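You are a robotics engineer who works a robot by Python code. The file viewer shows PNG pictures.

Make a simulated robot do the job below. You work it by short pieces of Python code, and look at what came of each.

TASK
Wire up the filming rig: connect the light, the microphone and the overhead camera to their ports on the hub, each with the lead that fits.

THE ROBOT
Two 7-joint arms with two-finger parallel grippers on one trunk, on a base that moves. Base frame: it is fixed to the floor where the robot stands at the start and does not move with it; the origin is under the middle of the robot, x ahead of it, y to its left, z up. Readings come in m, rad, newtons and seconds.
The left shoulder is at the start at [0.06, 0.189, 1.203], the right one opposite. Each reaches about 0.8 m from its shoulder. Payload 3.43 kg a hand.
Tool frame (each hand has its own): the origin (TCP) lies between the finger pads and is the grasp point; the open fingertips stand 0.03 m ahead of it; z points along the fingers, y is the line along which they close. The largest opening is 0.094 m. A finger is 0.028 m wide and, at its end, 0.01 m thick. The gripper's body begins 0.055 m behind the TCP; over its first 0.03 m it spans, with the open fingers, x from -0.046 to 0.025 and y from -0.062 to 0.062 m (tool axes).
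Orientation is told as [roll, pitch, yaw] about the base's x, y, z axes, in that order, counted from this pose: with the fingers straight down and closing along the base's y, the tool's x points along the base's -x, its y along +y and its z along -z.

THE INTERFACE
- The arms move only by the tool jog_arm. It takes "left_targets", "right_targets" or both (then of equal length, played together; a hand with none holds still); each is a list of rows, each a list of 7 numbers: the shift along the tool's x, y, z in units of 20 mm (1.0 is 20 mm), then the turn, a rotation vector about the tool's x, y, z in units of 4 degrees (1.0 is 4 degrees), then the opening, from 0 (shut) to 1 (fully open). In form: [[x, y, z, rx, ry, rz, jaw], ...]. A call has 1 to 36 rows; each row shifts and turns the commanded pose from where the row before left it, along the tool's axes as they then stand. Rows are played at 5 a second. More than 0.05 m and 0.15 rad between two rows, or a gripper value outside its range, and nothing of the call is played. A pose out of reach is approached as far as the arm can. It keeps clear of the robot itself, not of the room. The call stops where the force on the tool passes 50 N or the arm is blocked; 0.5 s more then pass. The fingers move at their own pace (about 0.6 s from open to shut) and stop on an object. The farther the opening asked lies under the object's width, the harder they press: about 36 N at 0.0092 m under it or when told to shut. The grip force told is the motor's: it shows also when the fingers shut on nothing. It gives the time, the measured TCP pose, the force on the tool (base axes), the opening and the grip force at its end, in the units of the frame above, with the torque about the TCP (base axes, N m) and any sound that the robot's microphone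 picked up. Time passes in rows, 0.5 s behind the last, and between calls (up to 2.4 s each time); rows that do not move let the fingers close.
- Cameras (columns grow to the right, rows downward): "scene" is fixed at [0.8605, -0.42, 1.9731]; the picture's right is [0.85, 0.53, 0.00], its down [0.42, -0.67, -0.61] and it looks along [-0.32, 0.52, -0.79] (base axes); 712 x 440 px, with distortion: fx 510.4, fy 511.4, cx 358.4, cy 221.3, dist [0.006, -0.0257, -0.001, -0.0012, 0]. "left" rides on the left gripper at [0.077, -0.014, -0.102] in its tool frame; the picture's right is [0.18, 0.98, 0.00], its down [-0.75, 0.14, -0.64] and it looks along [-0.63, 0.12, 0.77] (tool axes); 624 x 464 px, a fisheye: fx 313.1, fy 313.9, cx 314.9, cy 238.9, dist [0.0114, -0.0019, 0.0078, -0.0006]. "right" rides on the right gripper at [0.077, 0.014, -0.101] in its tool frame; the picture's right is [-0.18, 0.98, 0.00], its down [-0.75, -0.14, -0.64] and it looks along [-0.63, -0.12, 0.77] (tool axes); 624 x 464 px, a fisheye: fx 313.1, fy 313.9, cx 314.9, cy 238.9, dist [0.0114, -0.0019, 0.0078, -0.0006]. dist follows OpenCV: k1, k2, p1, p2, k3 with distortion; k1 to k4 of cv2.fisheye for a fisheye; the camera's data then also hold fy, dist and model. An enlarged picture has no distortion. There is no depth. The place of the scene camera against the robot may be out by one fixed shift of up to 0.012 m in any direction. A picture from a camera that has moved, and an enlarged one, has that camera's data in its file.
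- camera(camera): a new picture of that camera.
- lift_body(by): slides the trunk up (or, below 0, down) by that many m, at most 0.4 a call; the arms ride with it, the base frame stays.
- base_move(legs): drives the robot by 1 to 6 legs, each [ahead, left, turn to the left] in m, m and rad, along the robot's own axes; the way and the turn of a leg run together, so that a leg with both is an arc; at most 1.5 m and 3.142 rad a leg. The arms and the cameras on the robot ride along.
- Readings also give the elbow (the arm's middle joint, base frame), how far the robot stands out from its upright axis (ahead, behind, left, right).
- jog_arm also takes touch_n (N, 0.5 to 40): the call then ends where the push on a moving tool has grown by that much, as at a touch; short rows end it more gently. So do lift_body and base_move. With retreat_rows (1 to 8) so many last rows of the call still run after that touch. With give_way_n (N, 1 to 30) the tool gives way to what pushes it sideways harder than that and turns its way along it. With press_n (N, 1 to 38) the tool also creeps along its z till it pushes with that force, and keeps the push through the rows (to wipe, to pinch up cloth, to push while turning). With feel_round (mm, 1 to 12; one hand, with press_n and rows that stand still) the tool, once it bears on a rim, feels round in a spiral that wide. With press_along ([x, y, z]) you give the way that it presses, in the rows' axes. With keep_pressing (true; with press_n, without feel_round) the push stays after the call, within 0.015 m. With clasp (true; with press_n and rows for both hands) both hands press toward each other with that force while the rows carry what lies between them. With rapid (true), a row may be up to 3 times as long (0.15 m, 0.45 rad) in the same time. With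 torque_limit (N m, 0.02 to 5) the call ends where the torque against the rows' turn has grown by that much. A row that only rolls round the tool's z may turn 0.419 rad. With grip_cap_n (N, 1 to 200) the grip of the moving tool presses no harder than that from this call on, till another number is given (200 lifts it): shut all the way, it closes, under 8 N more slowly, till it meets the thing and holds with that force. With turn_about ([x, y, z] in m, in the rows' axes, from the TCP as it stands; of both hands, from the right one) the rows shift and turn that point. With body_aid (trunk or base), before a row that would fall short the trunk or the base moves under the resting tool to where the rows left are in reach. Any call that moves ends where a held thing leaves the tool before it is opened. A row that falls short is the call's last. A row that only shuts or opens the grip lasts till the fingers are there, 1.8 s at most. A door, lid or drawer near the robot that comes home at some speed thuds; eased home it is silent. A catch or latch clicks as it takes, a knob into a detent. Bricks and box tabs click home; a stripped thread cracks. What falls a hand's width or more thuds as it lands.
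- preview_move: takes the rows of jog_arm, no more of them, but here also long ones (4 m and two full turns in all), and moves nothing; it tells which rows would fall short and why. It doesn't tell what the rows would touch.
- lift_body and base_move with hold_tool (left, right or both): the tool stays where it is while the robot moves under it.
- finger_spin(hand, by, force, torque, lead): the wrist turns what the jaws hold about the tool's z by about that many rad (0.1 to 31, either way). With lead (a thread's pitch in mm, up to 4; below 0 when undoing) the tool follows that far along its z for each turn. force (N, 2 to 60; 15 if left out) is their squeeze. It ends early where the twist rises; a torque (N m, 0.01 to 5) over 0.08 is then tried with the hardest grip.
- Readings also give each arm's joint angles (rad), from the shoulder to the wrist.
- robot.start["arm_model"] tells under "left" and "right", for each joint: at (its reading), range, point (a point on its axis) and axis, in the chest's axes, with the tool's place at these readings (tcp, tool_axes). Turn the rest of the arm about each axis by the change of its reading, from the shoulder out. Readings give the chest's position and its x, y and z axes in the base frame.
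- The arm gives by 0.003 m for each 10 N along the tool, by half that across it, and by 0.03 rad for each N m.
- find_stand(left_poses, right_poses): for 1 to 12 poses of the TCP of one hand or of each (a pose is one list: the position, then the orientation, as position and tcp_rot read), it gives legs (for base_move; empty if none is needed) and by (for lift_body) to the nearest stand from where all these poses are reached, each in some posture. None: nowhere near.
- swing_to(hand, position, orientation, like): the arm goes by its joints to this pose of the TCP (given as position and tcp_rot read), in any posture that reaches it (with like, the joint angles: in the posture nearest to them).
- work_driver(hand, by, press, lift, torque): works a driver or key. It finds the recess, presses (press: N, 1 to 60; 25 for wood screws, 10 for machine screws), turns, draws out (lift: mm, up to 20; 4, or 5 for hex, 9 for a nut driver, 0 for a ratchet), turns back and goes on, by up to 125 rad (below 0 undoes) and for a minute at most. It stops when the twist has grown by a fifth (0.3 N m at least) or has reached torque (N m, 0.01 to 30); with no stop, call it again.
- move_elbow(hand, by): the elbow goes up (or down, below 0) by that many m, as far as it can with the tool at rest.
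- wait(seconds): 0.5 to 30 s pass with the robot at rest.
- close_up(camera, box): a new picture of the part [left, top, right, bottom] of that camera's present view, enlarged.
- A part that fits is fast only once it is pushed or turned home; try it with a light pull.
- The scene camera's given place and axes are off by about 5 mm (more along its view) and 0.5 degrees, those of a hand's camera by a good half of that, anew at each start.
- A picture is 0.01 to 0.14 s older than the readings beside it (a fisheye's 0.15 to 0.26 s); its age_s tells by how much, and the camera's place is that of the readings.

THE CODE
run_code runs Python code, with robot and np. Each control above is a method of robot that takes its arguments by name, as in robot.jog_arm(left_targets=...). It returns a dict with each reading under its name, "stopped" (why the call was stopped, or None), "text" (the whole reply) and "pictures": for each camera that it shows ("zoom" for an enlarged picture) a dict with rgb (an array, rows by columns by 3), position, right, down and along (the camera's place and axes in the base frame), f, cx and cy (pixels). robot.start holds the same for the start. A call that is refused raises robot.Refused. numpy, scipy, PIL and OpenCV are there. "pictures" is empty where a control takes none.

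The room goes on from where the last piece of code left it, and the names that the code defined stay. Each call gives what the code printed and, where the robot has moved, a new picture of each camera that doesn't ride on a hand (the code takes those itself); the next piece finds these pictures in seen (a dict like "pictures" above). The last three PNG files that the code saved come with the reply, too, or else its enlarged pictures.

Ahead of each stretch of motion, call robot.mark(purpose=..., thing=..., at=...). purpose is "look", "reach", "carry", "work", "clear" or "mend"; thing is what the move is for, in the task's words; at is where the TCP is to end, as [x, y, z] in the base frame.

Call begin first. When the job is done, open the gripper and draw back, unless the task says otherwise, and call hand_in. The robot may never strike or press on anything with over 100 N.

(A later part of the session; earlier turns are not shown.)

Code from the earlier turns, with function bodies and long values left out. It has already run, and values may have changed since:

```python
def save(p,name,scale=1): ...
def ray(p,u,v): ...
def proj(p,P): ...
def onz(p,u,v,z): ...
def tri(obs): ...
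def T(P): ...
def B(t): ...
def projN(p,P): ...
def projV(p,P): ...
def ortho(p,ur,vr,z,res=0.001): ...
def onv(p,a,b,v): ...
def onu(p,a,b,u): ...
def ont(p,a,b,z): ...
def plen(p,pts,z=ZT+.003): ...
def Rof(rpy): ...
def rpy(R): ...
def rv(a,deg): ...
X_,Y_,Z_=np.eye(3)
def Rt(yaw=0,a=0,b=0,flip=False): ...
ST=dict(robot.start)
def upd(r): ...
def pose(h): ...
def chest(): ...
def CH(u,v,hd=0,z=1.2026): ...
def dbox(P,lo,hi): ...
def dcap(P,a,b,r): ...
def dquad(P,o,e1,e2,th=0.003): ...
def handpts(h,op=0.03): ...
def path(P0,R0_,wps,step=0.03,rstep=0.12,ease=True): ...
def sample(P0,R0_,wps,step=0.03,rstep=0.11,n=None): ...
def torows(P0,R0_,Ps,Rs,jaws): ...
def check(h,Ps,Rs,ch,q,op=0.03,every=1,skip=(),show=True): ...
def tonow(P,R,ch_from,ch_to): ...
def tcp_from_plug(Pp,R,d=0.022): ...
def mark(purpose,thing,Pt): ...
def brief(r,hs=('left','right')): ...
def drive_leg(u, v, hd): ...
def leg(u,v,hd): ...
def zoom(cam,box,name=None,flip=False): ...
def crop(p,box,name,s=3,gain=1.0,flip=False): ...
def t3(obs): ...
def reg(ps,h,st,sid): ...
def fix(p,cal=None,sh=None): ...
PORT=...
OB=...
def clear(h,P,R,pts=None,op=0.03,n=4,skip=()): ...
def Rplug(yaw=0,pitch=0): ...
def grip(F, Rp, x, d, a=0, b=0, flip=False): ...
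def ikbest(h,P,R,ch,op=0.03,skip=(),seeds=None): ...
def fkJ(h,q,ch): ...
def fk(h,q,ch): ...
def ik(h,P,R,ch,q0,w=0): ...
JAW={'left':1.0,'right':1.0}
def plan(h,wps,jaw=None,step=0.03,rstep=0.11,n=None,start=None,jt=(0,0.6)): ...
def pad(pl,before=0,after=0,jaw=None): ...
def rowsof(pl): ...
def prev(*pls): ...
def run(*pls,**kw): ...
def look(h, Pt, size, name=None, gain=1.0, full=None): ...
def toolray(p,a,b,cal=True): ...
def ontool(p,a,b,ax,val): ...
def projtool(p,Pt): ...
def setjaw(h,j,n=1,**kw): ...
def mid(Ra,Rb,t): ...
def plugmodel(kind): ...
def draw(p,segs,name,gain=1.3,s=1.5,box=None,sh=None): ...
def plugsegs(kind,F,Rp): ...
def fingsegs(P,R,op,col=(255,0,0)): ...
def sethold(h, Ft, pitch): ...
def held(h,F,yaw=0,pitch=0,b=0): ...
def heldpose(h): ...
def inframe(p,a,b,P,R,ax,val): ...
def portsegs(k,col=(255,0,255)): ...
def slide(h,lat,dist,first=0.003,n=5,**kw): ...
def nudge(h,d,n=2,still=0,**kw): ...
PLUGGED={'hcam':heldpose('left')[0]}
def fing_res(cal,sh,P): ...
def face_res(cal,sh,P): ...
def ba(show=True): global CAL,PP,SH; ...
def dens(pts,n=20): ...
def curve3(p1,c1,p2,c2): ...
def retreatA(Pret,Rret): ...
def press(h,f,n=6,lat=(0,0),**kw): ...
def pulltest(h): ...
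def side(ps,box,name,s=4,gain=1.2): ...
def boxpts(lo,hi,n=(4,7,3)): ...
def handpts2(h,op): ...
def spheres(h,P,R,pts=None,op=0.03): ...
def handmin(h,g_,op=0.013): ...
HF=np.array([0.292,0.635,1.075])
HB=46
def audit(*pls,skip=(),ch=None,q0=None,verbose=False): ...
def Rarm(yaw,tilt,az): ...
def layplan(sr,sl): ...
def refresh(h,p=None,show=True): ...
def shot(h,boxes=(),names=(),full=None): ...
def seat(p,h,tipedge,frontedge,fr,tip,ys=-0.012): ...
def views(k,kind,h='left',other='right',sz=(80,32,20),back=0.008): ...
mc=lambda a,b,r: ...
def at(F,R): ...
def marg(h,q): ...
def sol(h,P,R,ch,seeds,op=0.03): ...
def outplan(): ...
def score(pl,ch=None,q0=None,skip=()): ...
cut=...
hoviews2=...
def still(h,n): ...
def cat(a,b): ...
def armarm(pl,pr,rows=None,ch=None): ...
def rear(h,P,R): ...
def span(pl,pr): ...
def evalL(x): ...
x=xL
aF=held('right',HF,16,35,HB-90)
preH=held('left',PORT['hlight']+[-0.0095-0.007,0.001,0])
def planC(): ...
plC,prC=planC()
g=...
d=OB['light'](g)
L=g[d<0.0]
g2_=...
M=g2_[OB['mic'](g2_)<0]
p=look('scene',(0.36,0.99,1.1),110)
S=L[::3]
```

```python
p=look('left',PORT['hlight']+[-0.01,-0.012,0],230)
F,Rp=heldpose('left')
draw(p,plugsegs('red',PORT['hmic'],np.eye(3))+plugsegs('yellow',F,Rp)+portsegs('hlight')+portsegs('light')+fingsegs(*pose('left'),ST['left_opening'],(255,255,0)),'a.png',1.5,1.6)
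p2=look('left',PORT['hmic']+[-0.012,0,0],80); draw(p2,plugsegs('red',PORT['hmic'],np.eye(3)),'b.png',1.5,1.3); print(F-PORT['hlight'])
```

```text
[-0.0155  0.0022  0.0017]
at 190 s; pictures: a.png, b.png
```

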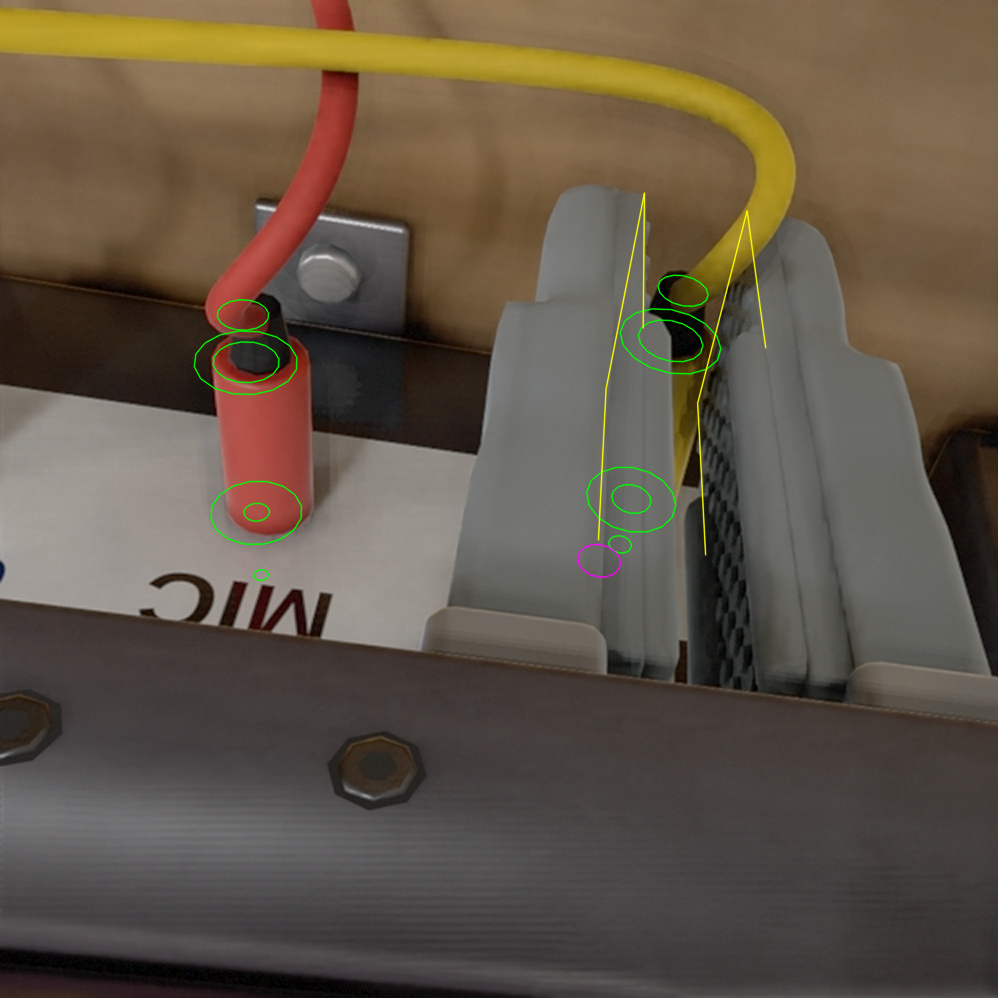

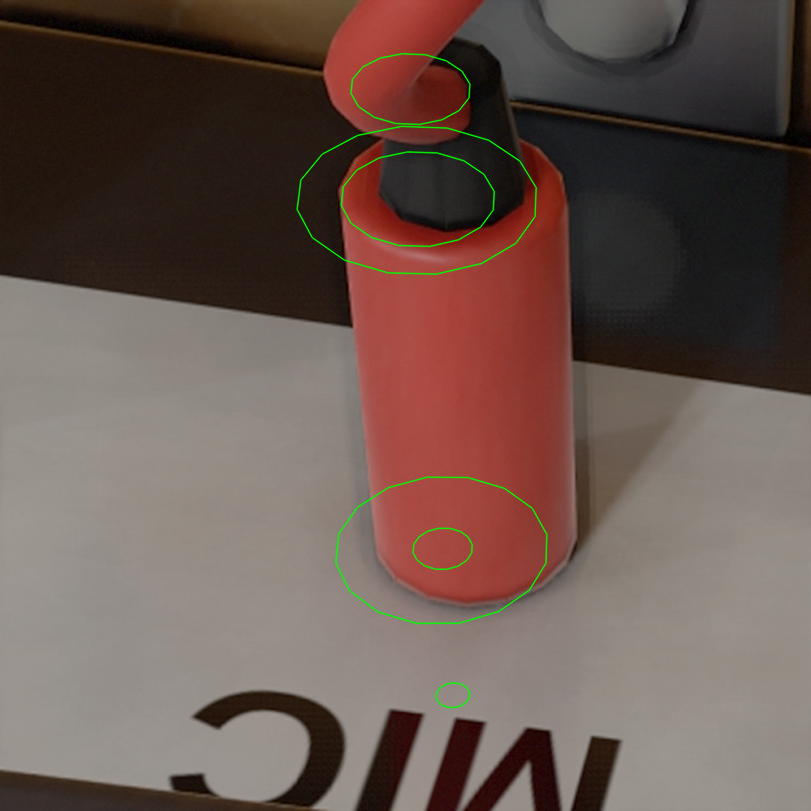

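```python
e=onu(fix(p2),475/1.3,535/1.3,0.3297); print(e,e-PORT['hmic'])
mark('work','light lead, first plug into hub LIGHT port',pose('left')[0]+[0.0155,0,-0.003])
r=nudge('left',(0.003,-0.0004,-0.003),2)
vs=views('hlight','yellow',sz=(80,26,20),back=0.004)
```

```text
[0.3297 0.8587 0.8241] [ 0.      0.0016 -0.0015]
t 191.3 stopped None
left [0.2846 0.907  0.8473] F [-0.6167 -0.1722  0.2   ] op 0.0103 grip 36.1 q [0.34, 1.068, 0.267, 1.346, 0.105, 0.363, -0.436]
chest [-0.2228  0.5668  1.1997] hd 0.13
["left joints allow a turn about the tool's z of: [2.443, -3.491]"]
moved [ 0.0025 -0.0021 -0.004 ] front [0.3168 0.9069 0.8233]
left settled by [-0.0002  0.001   0.0004]
right settled by [-0.0007 -0.0012 -0.0004]
front-port [-0.0132  0.0011 -0.002 ] axis [ 1.      0.0018 -0.003 ]
at 191 s; pictures: scene, a.png, b.png, c.png
```

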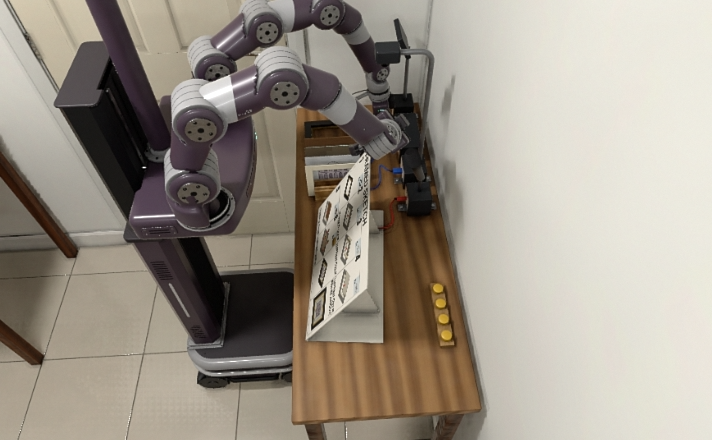

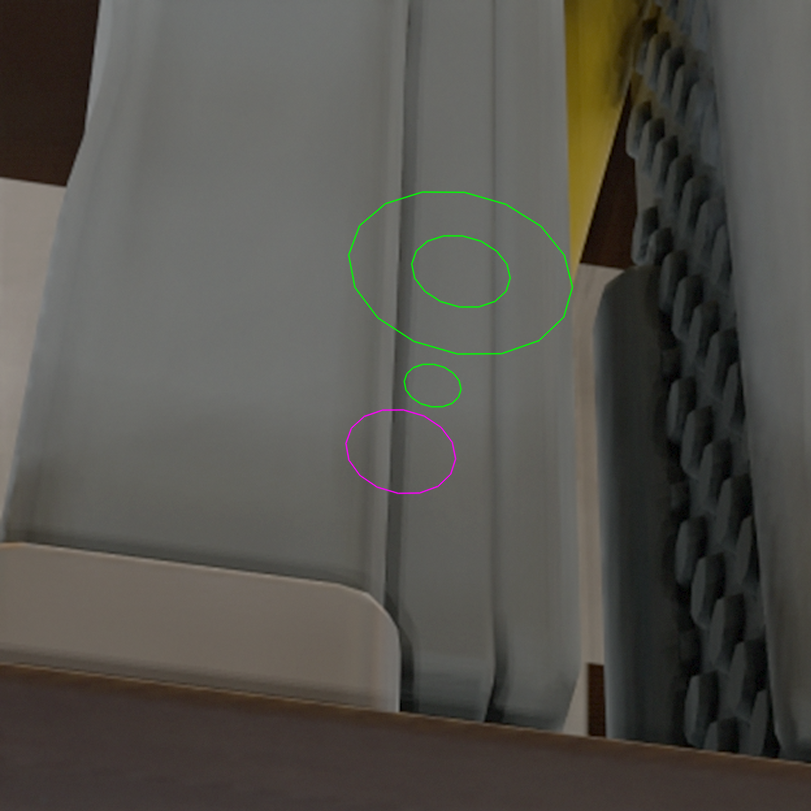

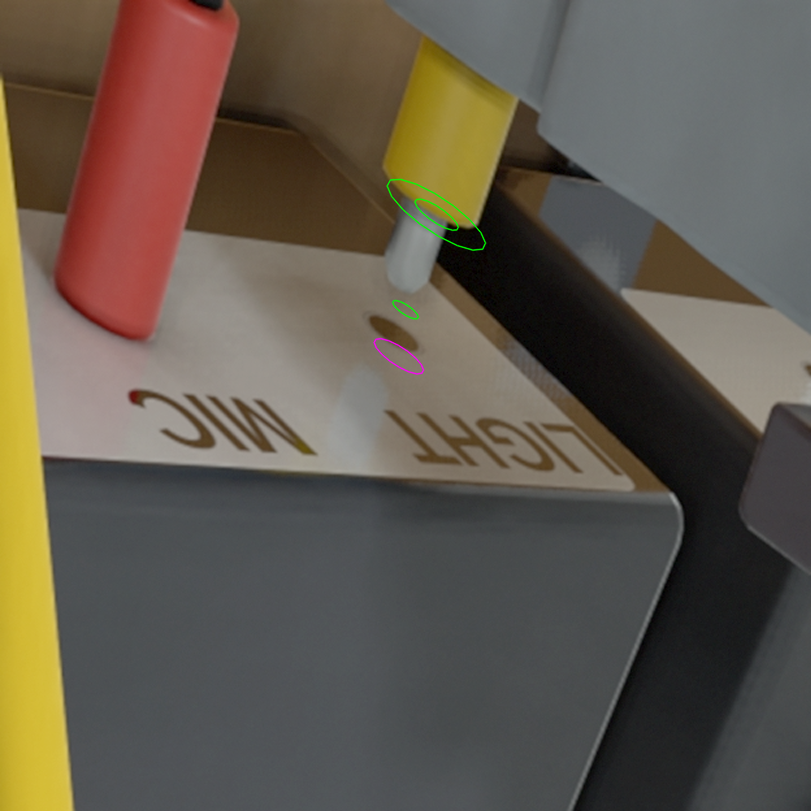

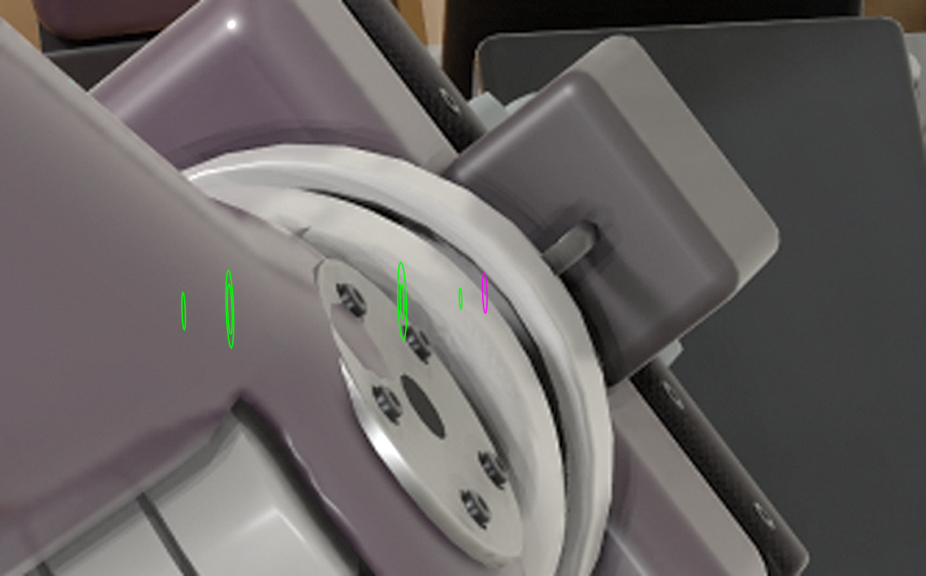

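```python
r=slide('left',(0.0002,0.0002),0.010,first=0.002,n=4,touch_n=6)
p=look('right',PORT['hlight']-[0.004,0,0],26,'a.png',1.5)
```

```text
t 193.1 stopped stopped in row 5 (left hand): the force on the tool changed by as much as was asked; the commanded pose now lies on the row's line, as far along as the tool got
left [0.2929 0.9086 0.8484] F [-2.3212  1.0546  0.6   ] op 0.0103 grip 35.8 q [0.335, 1.091, 0.248, 1.311, 0.091, 0.4, -0.417]
chest [-0.2233  0.5669  1.1997] hd 0.13
["left joints allow a turn about the tool's z of: [2.443, -3.316]", "stopped in row 5 (left hand): the force on the tool changed by as much as was asked; the commanded pose now lies on the row's line, as far along as the tool got"]
 err [-0.0014  0.0005  0.0005] [ 0.01  0.21 -0.  ]
moved [0.0086 0.0007 0.0007] front [0.3249 0.9086 0.8242] torque [0.0188 0.0604 0.03  ]
right settled by [-0.0007 -0.0012 -0.0004]
at 193 s; pictures: scene, a.png
```

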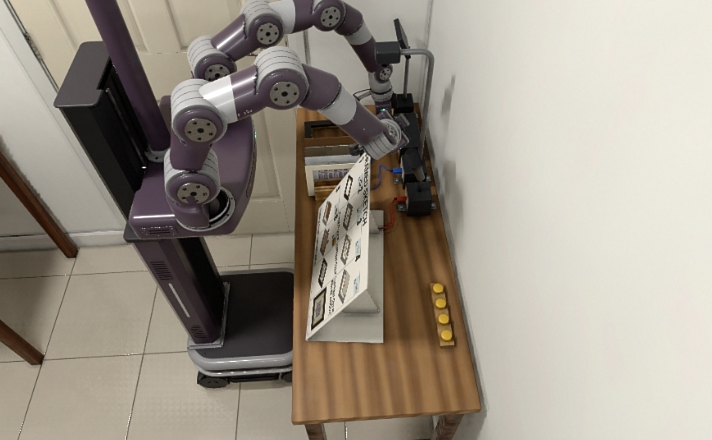

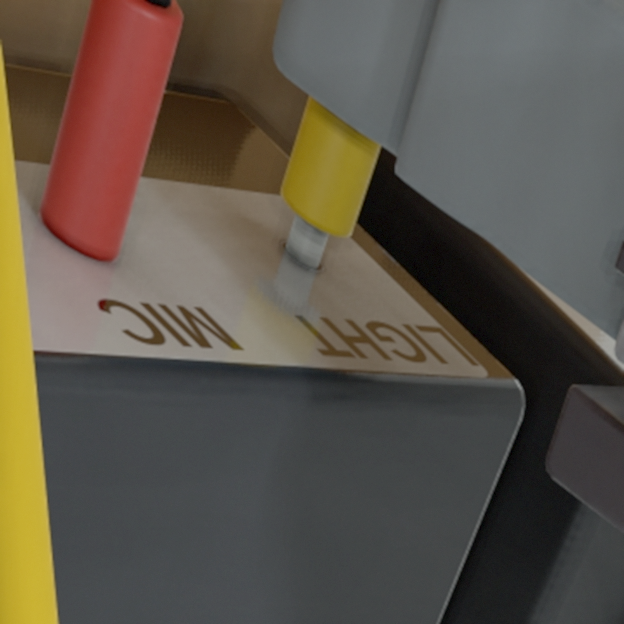

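```python
r=press('left',18,3,lat=(0.0001,0.0),feel_round=2)
p=look('right',PORT['hlight']-[0.004,0,0],26,'a.png',1.5)
```

```text
t 196.5 stopped stopped in row 3 (left hand): it sank and bears again, or is held from two sides; the commanded pose is now the measured one
left [0.2992 0.9073 0.8497] F [-5.074   1.6806  0.3   ] op 0.0103 grip 35.5 q [0.332, 1.145, 0.204, 1.232, 0.068, 0.524, -0.4]
chest [-0.2232  0.5669  1.1997] hd 0.11
["left joints allow a turn about the tool's z of: [2.618, -3.316]", 'the left tool went since the first touch: [0.0054, 0.0049, 0.0017]', 'heard: snap', 'stopped in row 3 (left hand): it sank and bears again, or is held from two sides; the commanded pose is now the measured one']
moved [ 0.0063 -0.0013  0.0013] front [0.3299 0.9064 0.8238] torque [0.0513 0.037  0.03  ]
right settled by [-0.0007 -0.0011 -0.0004]
at 197 s; pictures: scene, a.png
```

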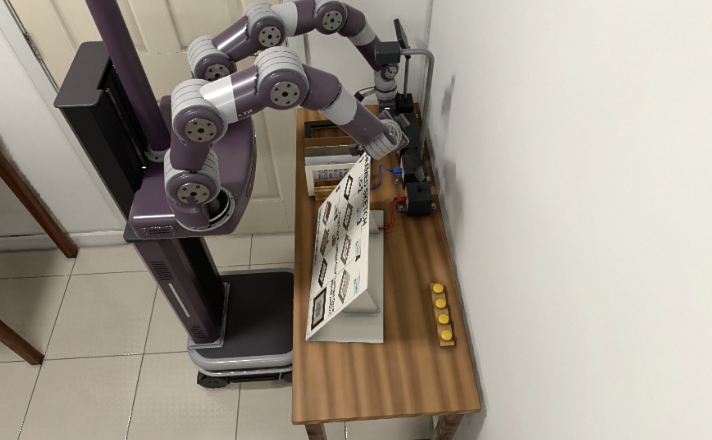

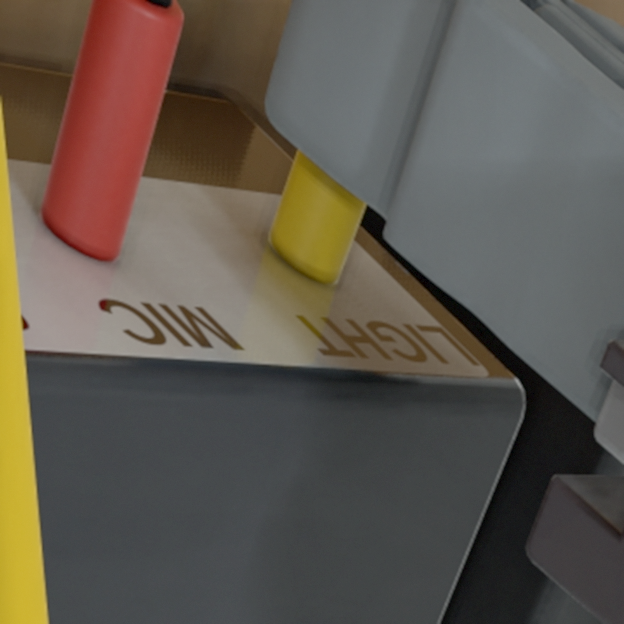

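```python
PLUGGED['hlight']=heldpose('left')[0]
r=nudge('left',(-0.0034,0.0002,0),3,2)
p=look('right',PORT['hlight']-[0.004,0,0],26,'a.png',1.5); print(pose('left')[1][:,2])
```

```text
t 197.6 stopped None
left [0.2989 0.9074 0.8494] F [ 4.9504 -0.4828  0.3   ] op 0.0103 grip 36.8 q [0.333, 1.134, 0.211, 1.246, 0.077, 0.506, -0.414]
chest [-0.2216  0.5674  1.199 ] hd 0.11
["left joints allow a turn about the tool's z of: [2.443, -3.316]"]
moved [-0.0003  0.0001 -0.0003] front [0.3298 0.9065 0.8238]
right settled by [-0.0008 -0.0012 -0.0003]
[ 0.0527 -0.0216 -0.9984]
at 198 s; pictures: scene, a.png
```

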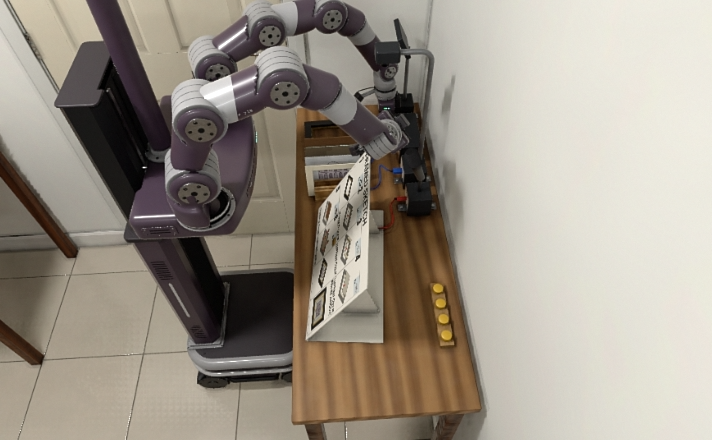

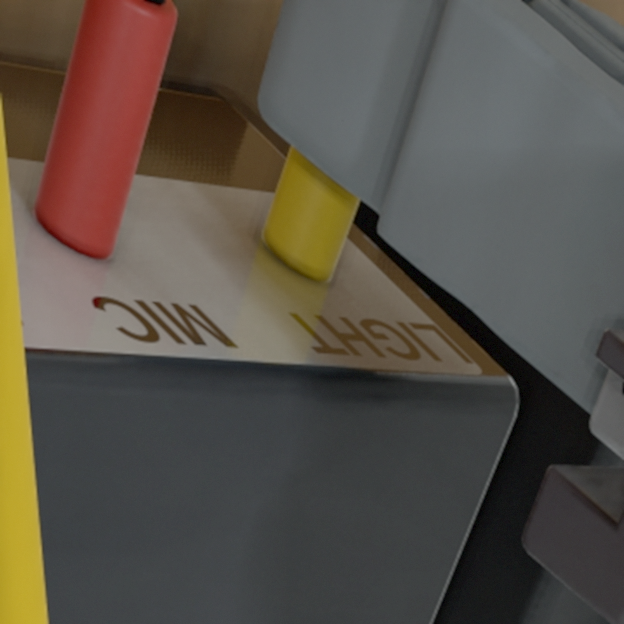

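```python
ALL=10
Fp,Rp=heldpose('right'); RpB=Rp@rv(X_,-90)
bF=grip(Fp,RpB,-0.030,0.0228,ALL,0); bpre=(bF[0]-bF[1][:,2]*0.045,bF[1]); print(bF[0],bpre[0],bF[1][:,2])
P,R=pose('left')
def upplan():
    P,R=pose('left'); P1=P-[0.0005,0,0]
    pl=plan('left',[(P1+[-0.007,0,0.04],R),((0.265,0.875,0.965),mid(R,bF[1],0.25)),((0.24,0.79,1.045),mid(R,bF[1],0.7)),bpre],start=(P1,R),step=0.028,rstep=0.11); pl['P0']=P
    pl['Ps']=np.r_[[P,P],pl['Ps']]; pl['Rs']=np.r_[[R,R],pl['Rs']]; n=len(pl['Ps']); pl['J']=np.r_[[0.27]*5,np.linspace(0.27,0.36,n-5)]; return pl
pl=upplan(); audit(pl,verbose=True); print(armarm(pl,still('right',len(pl['Ps'])))[-4:]); prev(pl)
q=pl['q']; print(ik('left',*bF,chest(),q))
look('right',(0.27,0.8,0.9),300,'a.png',1.4)
```

```text
[0.253  0.6408 1.0662] [0.2212 0.6649 1.0871] [ 0.7054 -0.5369 -0.4628]
0 [0.299 0.907 0.849] [ 0.33  1.14  0.21  1.24  0.08  0.51 -0.41] 0.000 [(0.006, 'plugs', 'fing'), (0.014, 'boxes', 'fing')]
1 [0.299 0.907 0.849] [ 0.33  1.14  0.21  1.24  0.08  0.51 -0.41] 0.000 [(0.006, 'plugs', 'fing'), (0.014, 'boxes', 'fing')]
2 [0.297 0.907 0.861] [ 0.33  1.1   0.21  1.27  0.08  0.51 -0.41] 0.000 [(0.008, 'plugs', 'fing'), (0.016, 'boxes', 'fing')]
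3 [0.293 0.907 0.883] [ 0.33  1.03  0.22  1.33  0.07  0.52 -0.41] 0.000 [(0.018, 'light', 'fore'), (0.02, 'boxes', 'fing')]
4 [0.286 0.905 0.907] [ 0.35  0.93  0.24  1.41  0.19  0.49 -0.53] 0.000 [(0.021, 'light', 'fore'), (0.035, 'boxes', 'fing')]
5 [0.278 0.896 0.931] [ 0.37  0.82  0.28  1.51  0.37  0.45 -0.7 ] 0.000 [(0.04, 'light', 'fore'), (0.058, 'boxes', 'fing')]
6 [0.269 0.883 0.953] [ 0.38  0.71  0.33  1.59  0.57  0.43 -0.89] 0.000 [(0.051, 'light', 'wrist'), (0.08, 'boxes', 'fing')]
7 [0.262 0.869 0.973] [ 0.4   0.6   0.4   1.65  0.8   0.43 -1.11] 0.000 [(0.062, 'light', 'wrist'), (0.087, 'rack', 'fing')]
8 [0.256 0.854 0.993] [ 0.41  0.48  0.49  1.69  1.04  0.47 -1.33] 0.000 [(0.074, 'light', 'motor'), (0.087, 'rack', 'fing')]
9 [0.251 0.835 1.012] [ 0.41  0.36  0.59  1.72  1.24  0.51 -1.51] 0.000 [(0.086, 'light', 'motor'), (0.094, 'rack', 'fing')]
10 [0.245 0.815 1.029] [ 0.41  0.25  0.68  1.75  1.42  0.58 -1.66] 0.000 [(0.1, 'rack', 'fing'), (0.102, 'light', 'motor')]
11 [0.241 0.794 1.043] [ 0.4   0.16  0.77  1.78  1.58  0.65 -1.79] 0.000 [(0.098, 'camhead', 'body'), (0.106, 'rack', 'fing')]
12 [0.236 0.772 1.054] [ 0.37  0.08  0.83  1.81  1.7   0.69 -1.86] 0.000 [(0.084, 'camhead', 'body'), (0.114, 'rack', 'fing')]
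13 [0.232 0.749 1.064] [ 0.32  0.01  0.88  1.85  1.81  0.73 -1.92] 0.000 [(0.073, 'camhead', 'body'), (0.114, 'board', 'fing')]
14 [0.229 0.725 1.073] [ 0.26 -0.05  0.94  1.87  1.93  0.76 -1.98] 0.000 [(0.066, 'camhead', 'motor'), (0.09, 'board', 'fing')]
15 [0.225 0.7   1.081] [ 0.19 -0.11  1.    1.89  2.06  0.8  -2.04] 0.000 [(0.059, 'camhead', 'motor'), (0.068, 'board', 'fing')]
16 [0.223 0.677 1.085] [ 0.12 -0.15  1.04  1.9   2.18  0.84 -2.09] 0.000 [(0.051, 'board', 'fing'), (0.059, 'camhead', 'motor')]
17 [0.221 0.665 1.087] [ 0.08 -0.17  1.07  1.9   2.25  0.86 -2.12] 0.000 [(0.044, 'board', 'fing'), (0.06, 'camhead', 'motor')]
left rows 18 ikerr 0.0001 dq 0.24 j6 0.43..0.86 end q [ 0.08 -0.17  1.07  1.9   2.25  0.86 -2.12] [(0.006, 'plugs', 'fing', 0), (0.014, 'boxes', 'fing', 0), (0.018, 'light', 'fore', 3), (0.039, 'table', 'fing', 0), (0.044, 'board', 'fing', 17)]
[(14, 0.055, 'fing', 'fing'), (15, 0.038, 'fing', 'fing'), (16, 0.031, 'fing', 'fing'), (17, 0.027, 'fing', 'fing')]
preview: every row is in reach
(array([-0.0225, -0.0386,  1.0997,  1.7407,  2.3564,  0.8303, -2.1441]), np.float64(4.8946220264536965e-05), np.float64(0.00026235594455735435))
at 198 s; pictures: scene, a.png
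```

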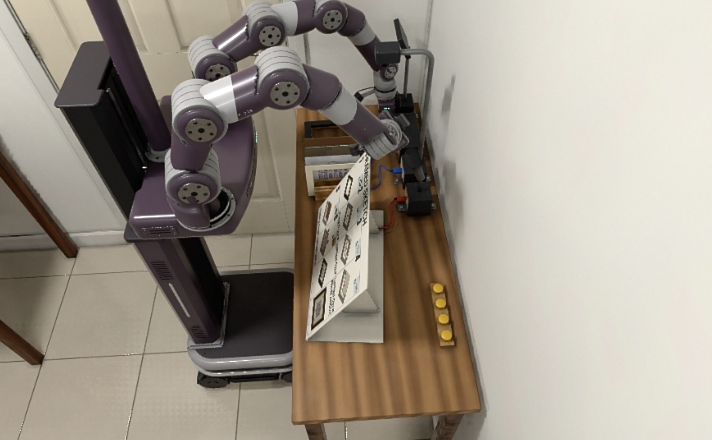

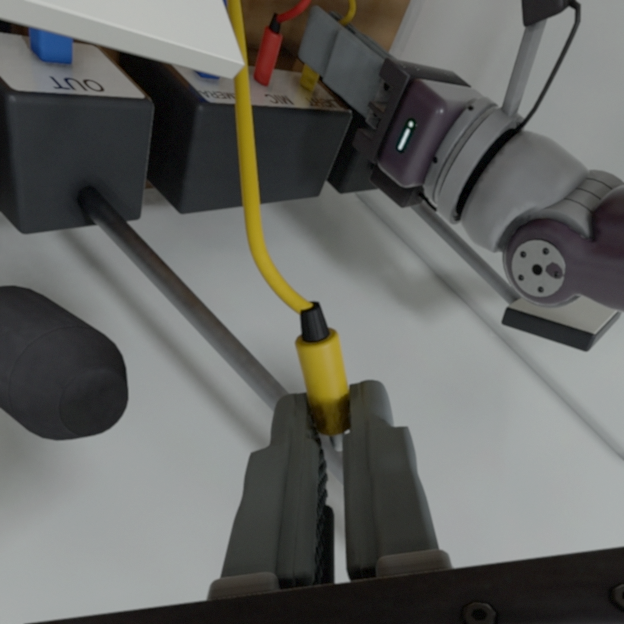

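```python
def upplan():
    P,R=pose('left'); P1=P-[0.0005,0,0]; R1=rv(Y_,-7)@R
    pl=plan('left',[(P1+[-0.013,0,0.04],R1),((0.262,0.875,0.965),mid(R1,bF[1],0.22)),((0.24,0.79,1.047),mid(R1,bF[1],0.68)),bpre],start=(P1,R),step=0.028,rstep=0.11); pl['P0']=P
    pl['Ps']=np.r_[[P,P],pl['Ps']]; pl['Rs']=np.r_[[R,R],pl['Rs']]; n=len(pl['Ps']); pl['J']=np.r_[[0.27]*5,np.linspace(0.27,0.36,n-5)]; return pl
pl=upplan(); audit(pl)
s=score(pl,skip=('plugs','boxes')); print(s)
if s[0][0]>0.025 and prev(pl):
    mark('clear','light lead, first plug',pl['Ps'][3]); r=run(cut(pl,0,4))
    p=look('right',PORT['hlight']-[0.012,0,0],50,'c.png',1.5)
```

```text
left rows 18 ikerr 0.0001 dq 0.21 j6 0.32..0.82 end q [ 0.08 -0.27  1.2   1.82  2.21  0.82 -2.06] [(0.006, 'plugs', 'fing', 0), (0.014, 'boxes', 'fing', 0), (0.025, 'light', 'fore', 0), (0.039, 'table', 'fing', 0), (0.044, 'board', 'fing', 17)]
((0.025, 'light', 'fore'), np.float64(0.0001), 0.82, 0.05, array([ 0.0751, -0.2689,  1.2002,  1.8188,  2.2079,  0.8231, -2.0597]))
at 198 s; pictures: none, as the robot has not moved
```

```python
if prev(pl):
    mark('clear','light lead, first plug',pl['Ps'][3]); r=run(cut(pl,0,4))
    p=look('right',PORT['hlight']-[0.012,0,0],50,'c.png',1.5)
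    pl2=plan('left',[((0.262,0.875,0.965),mid(pl['Rs'][3],bF[1],0.22)),((0.24,0.79,1.047),mid(pl['Rs'][3],bF[1],0.68)),bpre],jaw=0.36,step=0.028,rstep=0.11); audit(pl2)
    if score(pl2,skip=('plugs','boxes'))[0][0]>0.025 and prev(pl2):
        mark('reach','light lead, second plug',bpre[0]); r=run(pl2)
        d1,d2,Fp,RpB=hoviews2('yellow')
```

```text
preview: every row is in reach
t 199.9 stopped None
left [0.2854 0.9095 0.8817] F [ 0.9512 -0.5614 -1.    ] op 0.0256 grip 0.0 q [0.358, 0.96, 0.284, 1.415, 0.204, 0.36, -0.559]
chest [-0.2216  0.5678  1.2002] hd 0.12
["left joints allow a turn about the tool's z of: [2.443, -3.491]"]
 err [-0.0025  0.0021 -0.0001] [-0.11  0.37 -0.01]
right settled by [-0.0002 -0.001  -0.0006]
left rows 15 ikerr 0.0001 dq 0.20 j6 0.34..0.83 end q [ 0.07 -0.26  1.19  1.82  2.22  0.83 -2.07] [(0.031, 'boxes', 'fing', 0), (0.032, 'plugs', 'fing', 0), (0.042, 'light', 'fore', 0), (0.044, 'board', 'fing', 14), (0.058, 'camhead', 'motor', 12)]
preview: every row is in reach
t 203.4 stopped None
left [0.221  0.6633 1.0883] F [-0.3702  0.5128  0.6   ] op 0.0346 grip 0.0 q [0.066, -0.229, 1.162, 1.843, 2.244, 0.833, -2.096]
chest [-0.2238  0.5671  1.2027] hd 0.13
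["left joints allow a turn about the tool's z of: [0.873, -5.236]"]
 err [-0.0002 -0.0016  0.0012] [0.19 0.1  0.29]
left settled by [ 0.0004 -0.0008 -0.0002]
right settled by [-0.0007 -0.0012 -0.0004]
Rp z . left -z 0.9848078839304784
at 203 s; pictures: scene, c.png, a.png, b.png
```

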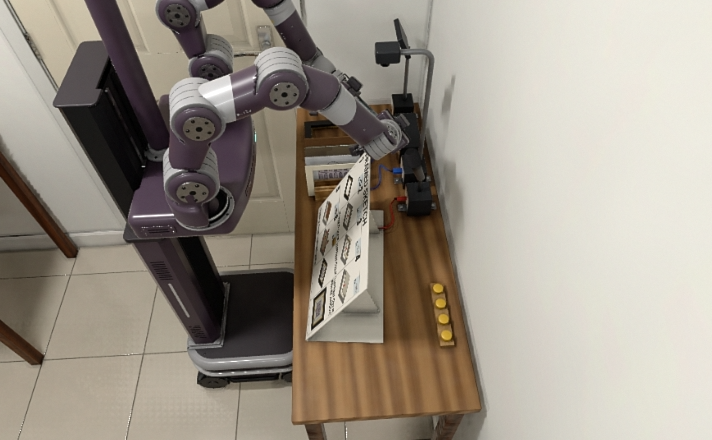

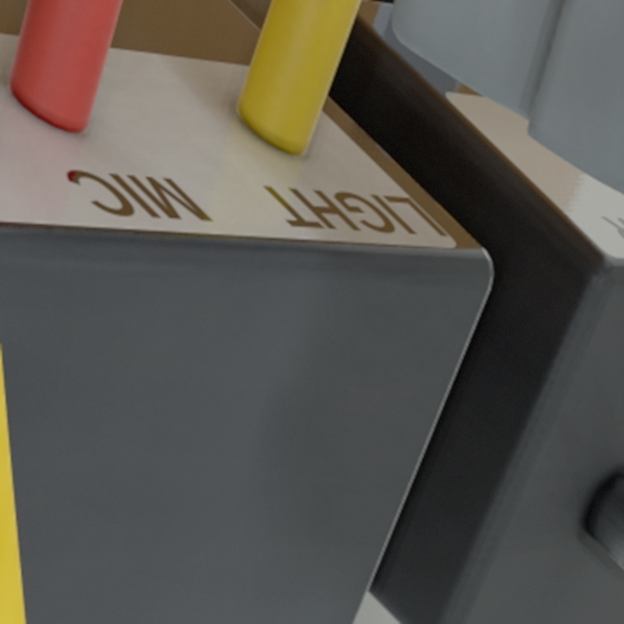

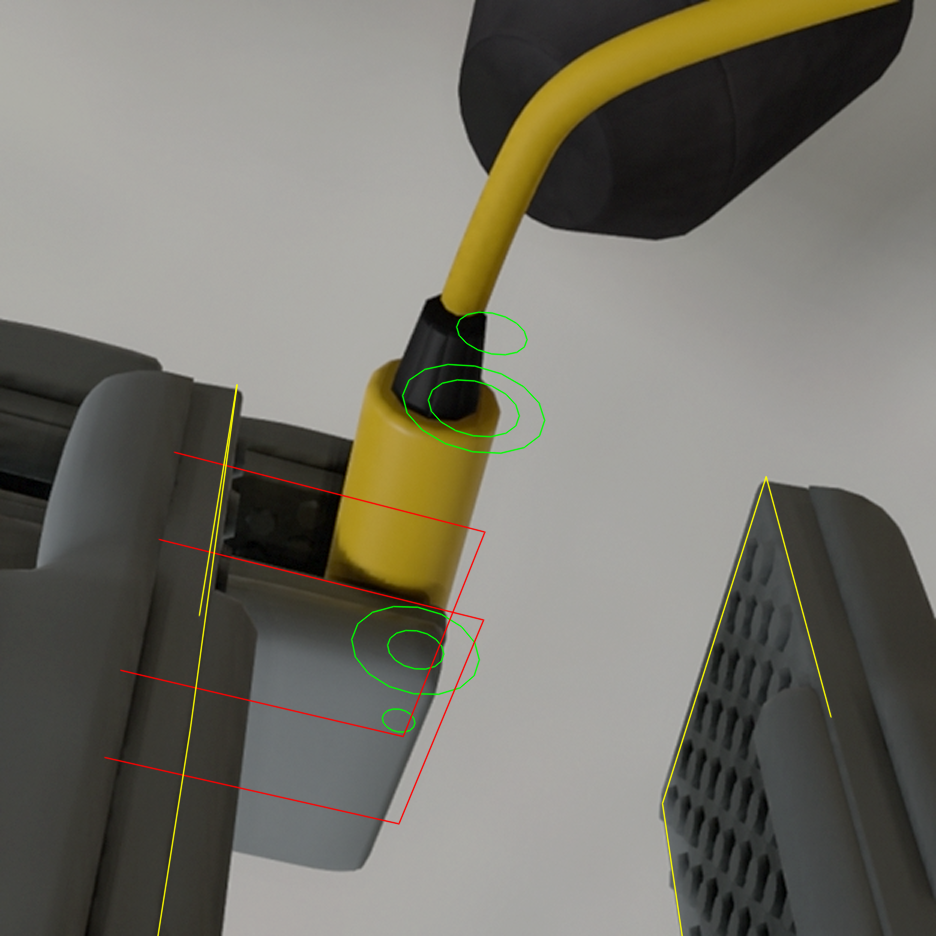

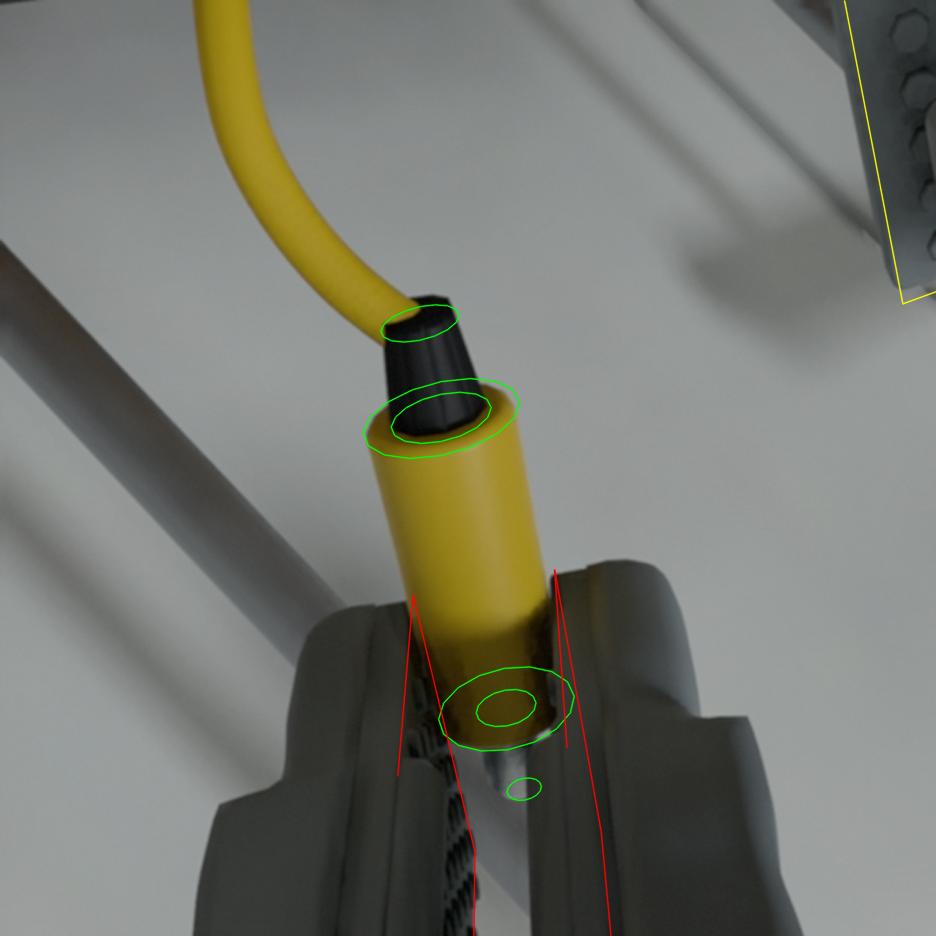

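```python
e=inframe(d1,433/1.5,400/1.5,Fp,RpB,2,0.0); print('rear in plug frame',e)
Fp2=Fp+RpB@np.array([e[0]+0.028,e[1],0])
bb=grip(Fp2,RpB,-0.0302,0.022,ALL,0); print(bb[0]-pose('left')[0])
pl=plan('left',[(bb[0]-bb[1][:,2]*0.022,bb[1]),bb],jaw=0.31,n=6,jt=(0,0.4))
mark('reach','light lead, second plug',bb[0])
r=run(pl,touch_n=4)
d1,d2,Fp,RpB=hoviews2('yellow')
```

```text
rear in plug frame [-0.028  -0.0035  0.    ]
[ 0.0309 -0.0254 -0.0202]
t 205.8 stopped None
left [0.2506 0.6369 1.0666] F [-1.0226  0.1199  0.1   ] op 0.0293 grip 0.0 q [-0.031, -0.096, 1.197, 1.676, 2.347, 0.812, -2.126]
chest [-0.2238  0.567   1.2027] hd 0.13
["left joints allow a turn about the tool's z of: [1.047, -5.236]"]
 err [-0.0017 -0.0002 -0.0013] [ 0.03 -0.13 -0.21]
left settled by [-0.0005 -0.0009 -0.0001]
right settled by [-0.0003  0.0006  0.0001]
Rp z . left -z 0.9855153906809547
at 206 s; pictures: scene, a.png, b.png
```

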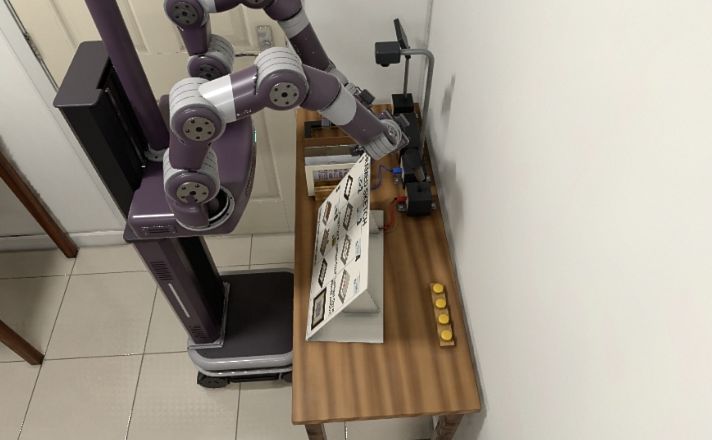

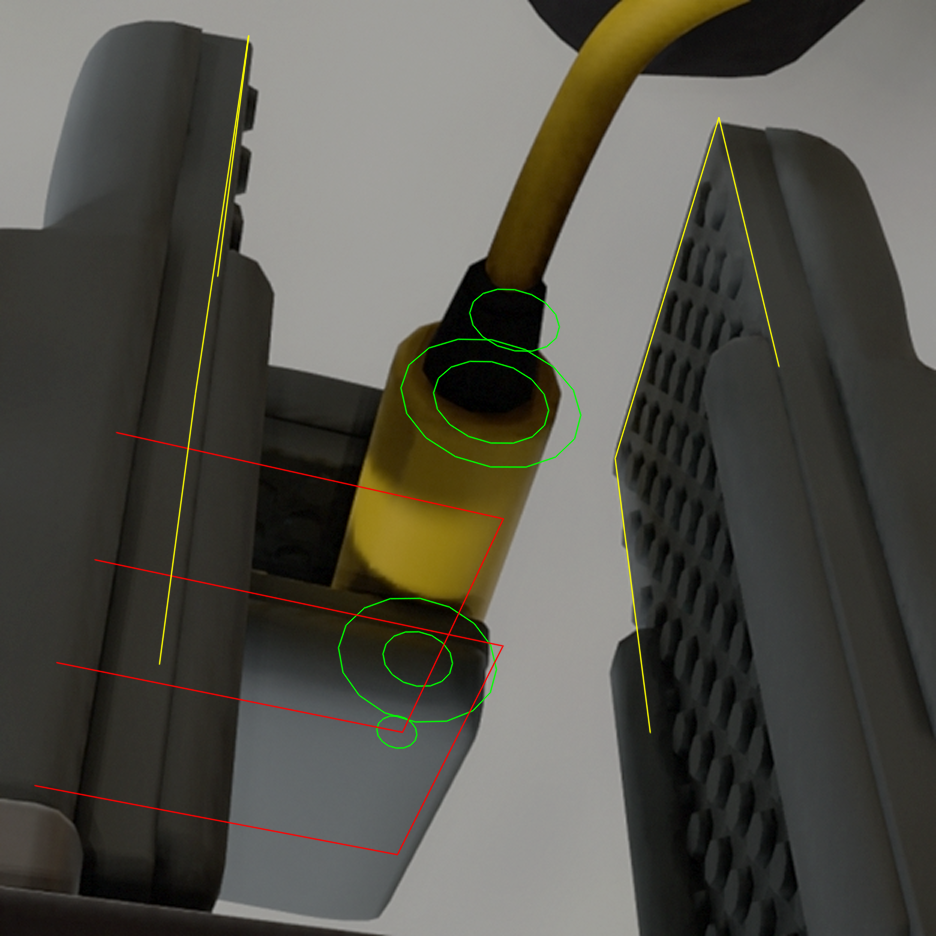

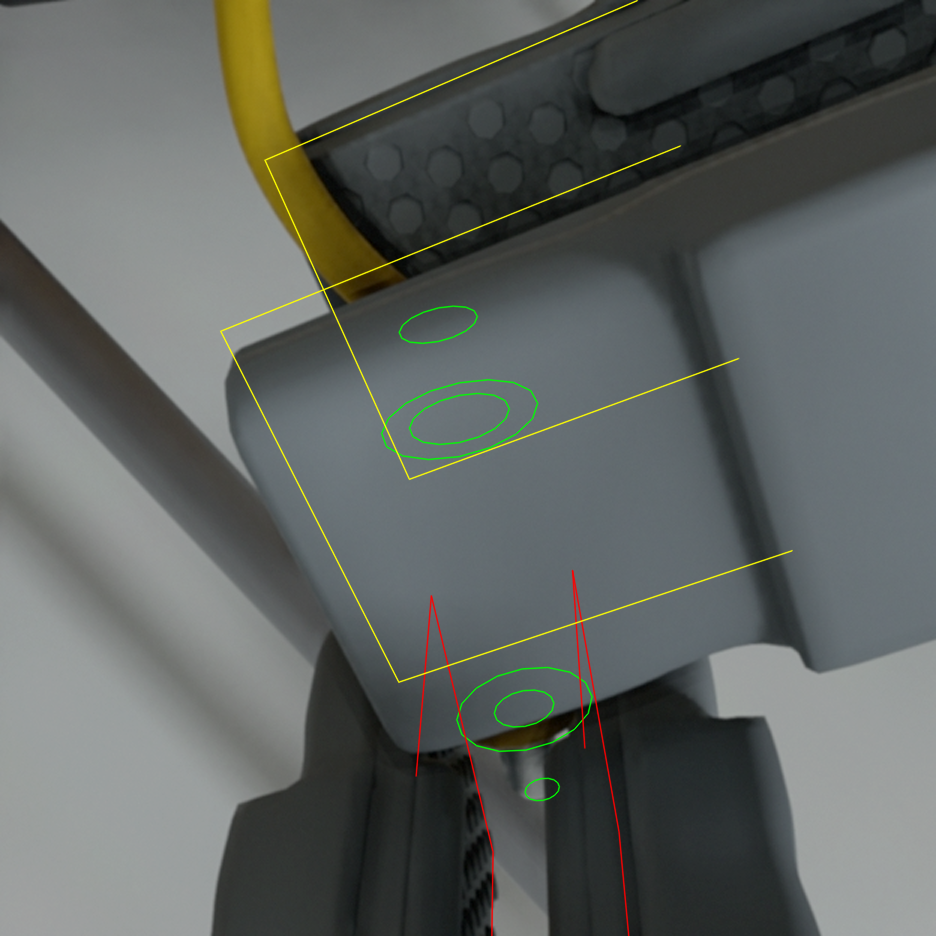

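```python
Pb,Rb=pose('left')
e=inframe(d1,476/1.5,378/1.5,Pb,Rb,2,0.0236); print('rear in left tool',e)
r=upd(robot.jog_arm(left_targets=[[0,float(e[1]/0.02),0.0,0,0,0,0.25],[0,0,0,0,0,0,0.0],[0,0,0,0,0,0,0.0]])); JAW['left']=0.0; brief(r)
d1,d2,Fp,RpB=hoviews2('yellow'); Pb,Rb=pose('left'); print('front in left tool',Rb.T@(Fp-Pb))
```

```text
rear in left tool [-0.0049  0.0031  0.0236]
t 206.8 stopped None
left [0.254  0.6398 1.066 ] F [-0.0222 -2.941   2.4   ] op 0.0107 grip 36.2 q [-0.023, -0.086, 1.199, 1.665, 2.337, 0.817, -2.124]
right [0.2873 0.6147 1.089 ] F [-0.8768  1.8631 -1.7   ] op 0.0107 grip 35.9 q [-0.183, 0.321, 0.789, 1.393, 1.618, 0.82, -1.63]
chest [-0.2238  0.567   1.2027] hd 0.13
["left joints allow a turn about the tool's z of: [1.047, -5.236]"]
left settled by [-0.0009 -0.0009 -0.0013]
right settled by [-0.0008  0.0016 -0.    ]
Rp z . left -z 0.9849363980917214
front in left tool [-0.031   0.0019  0.0243]
at 207 s; pictures: scene, a.png, b.png
```

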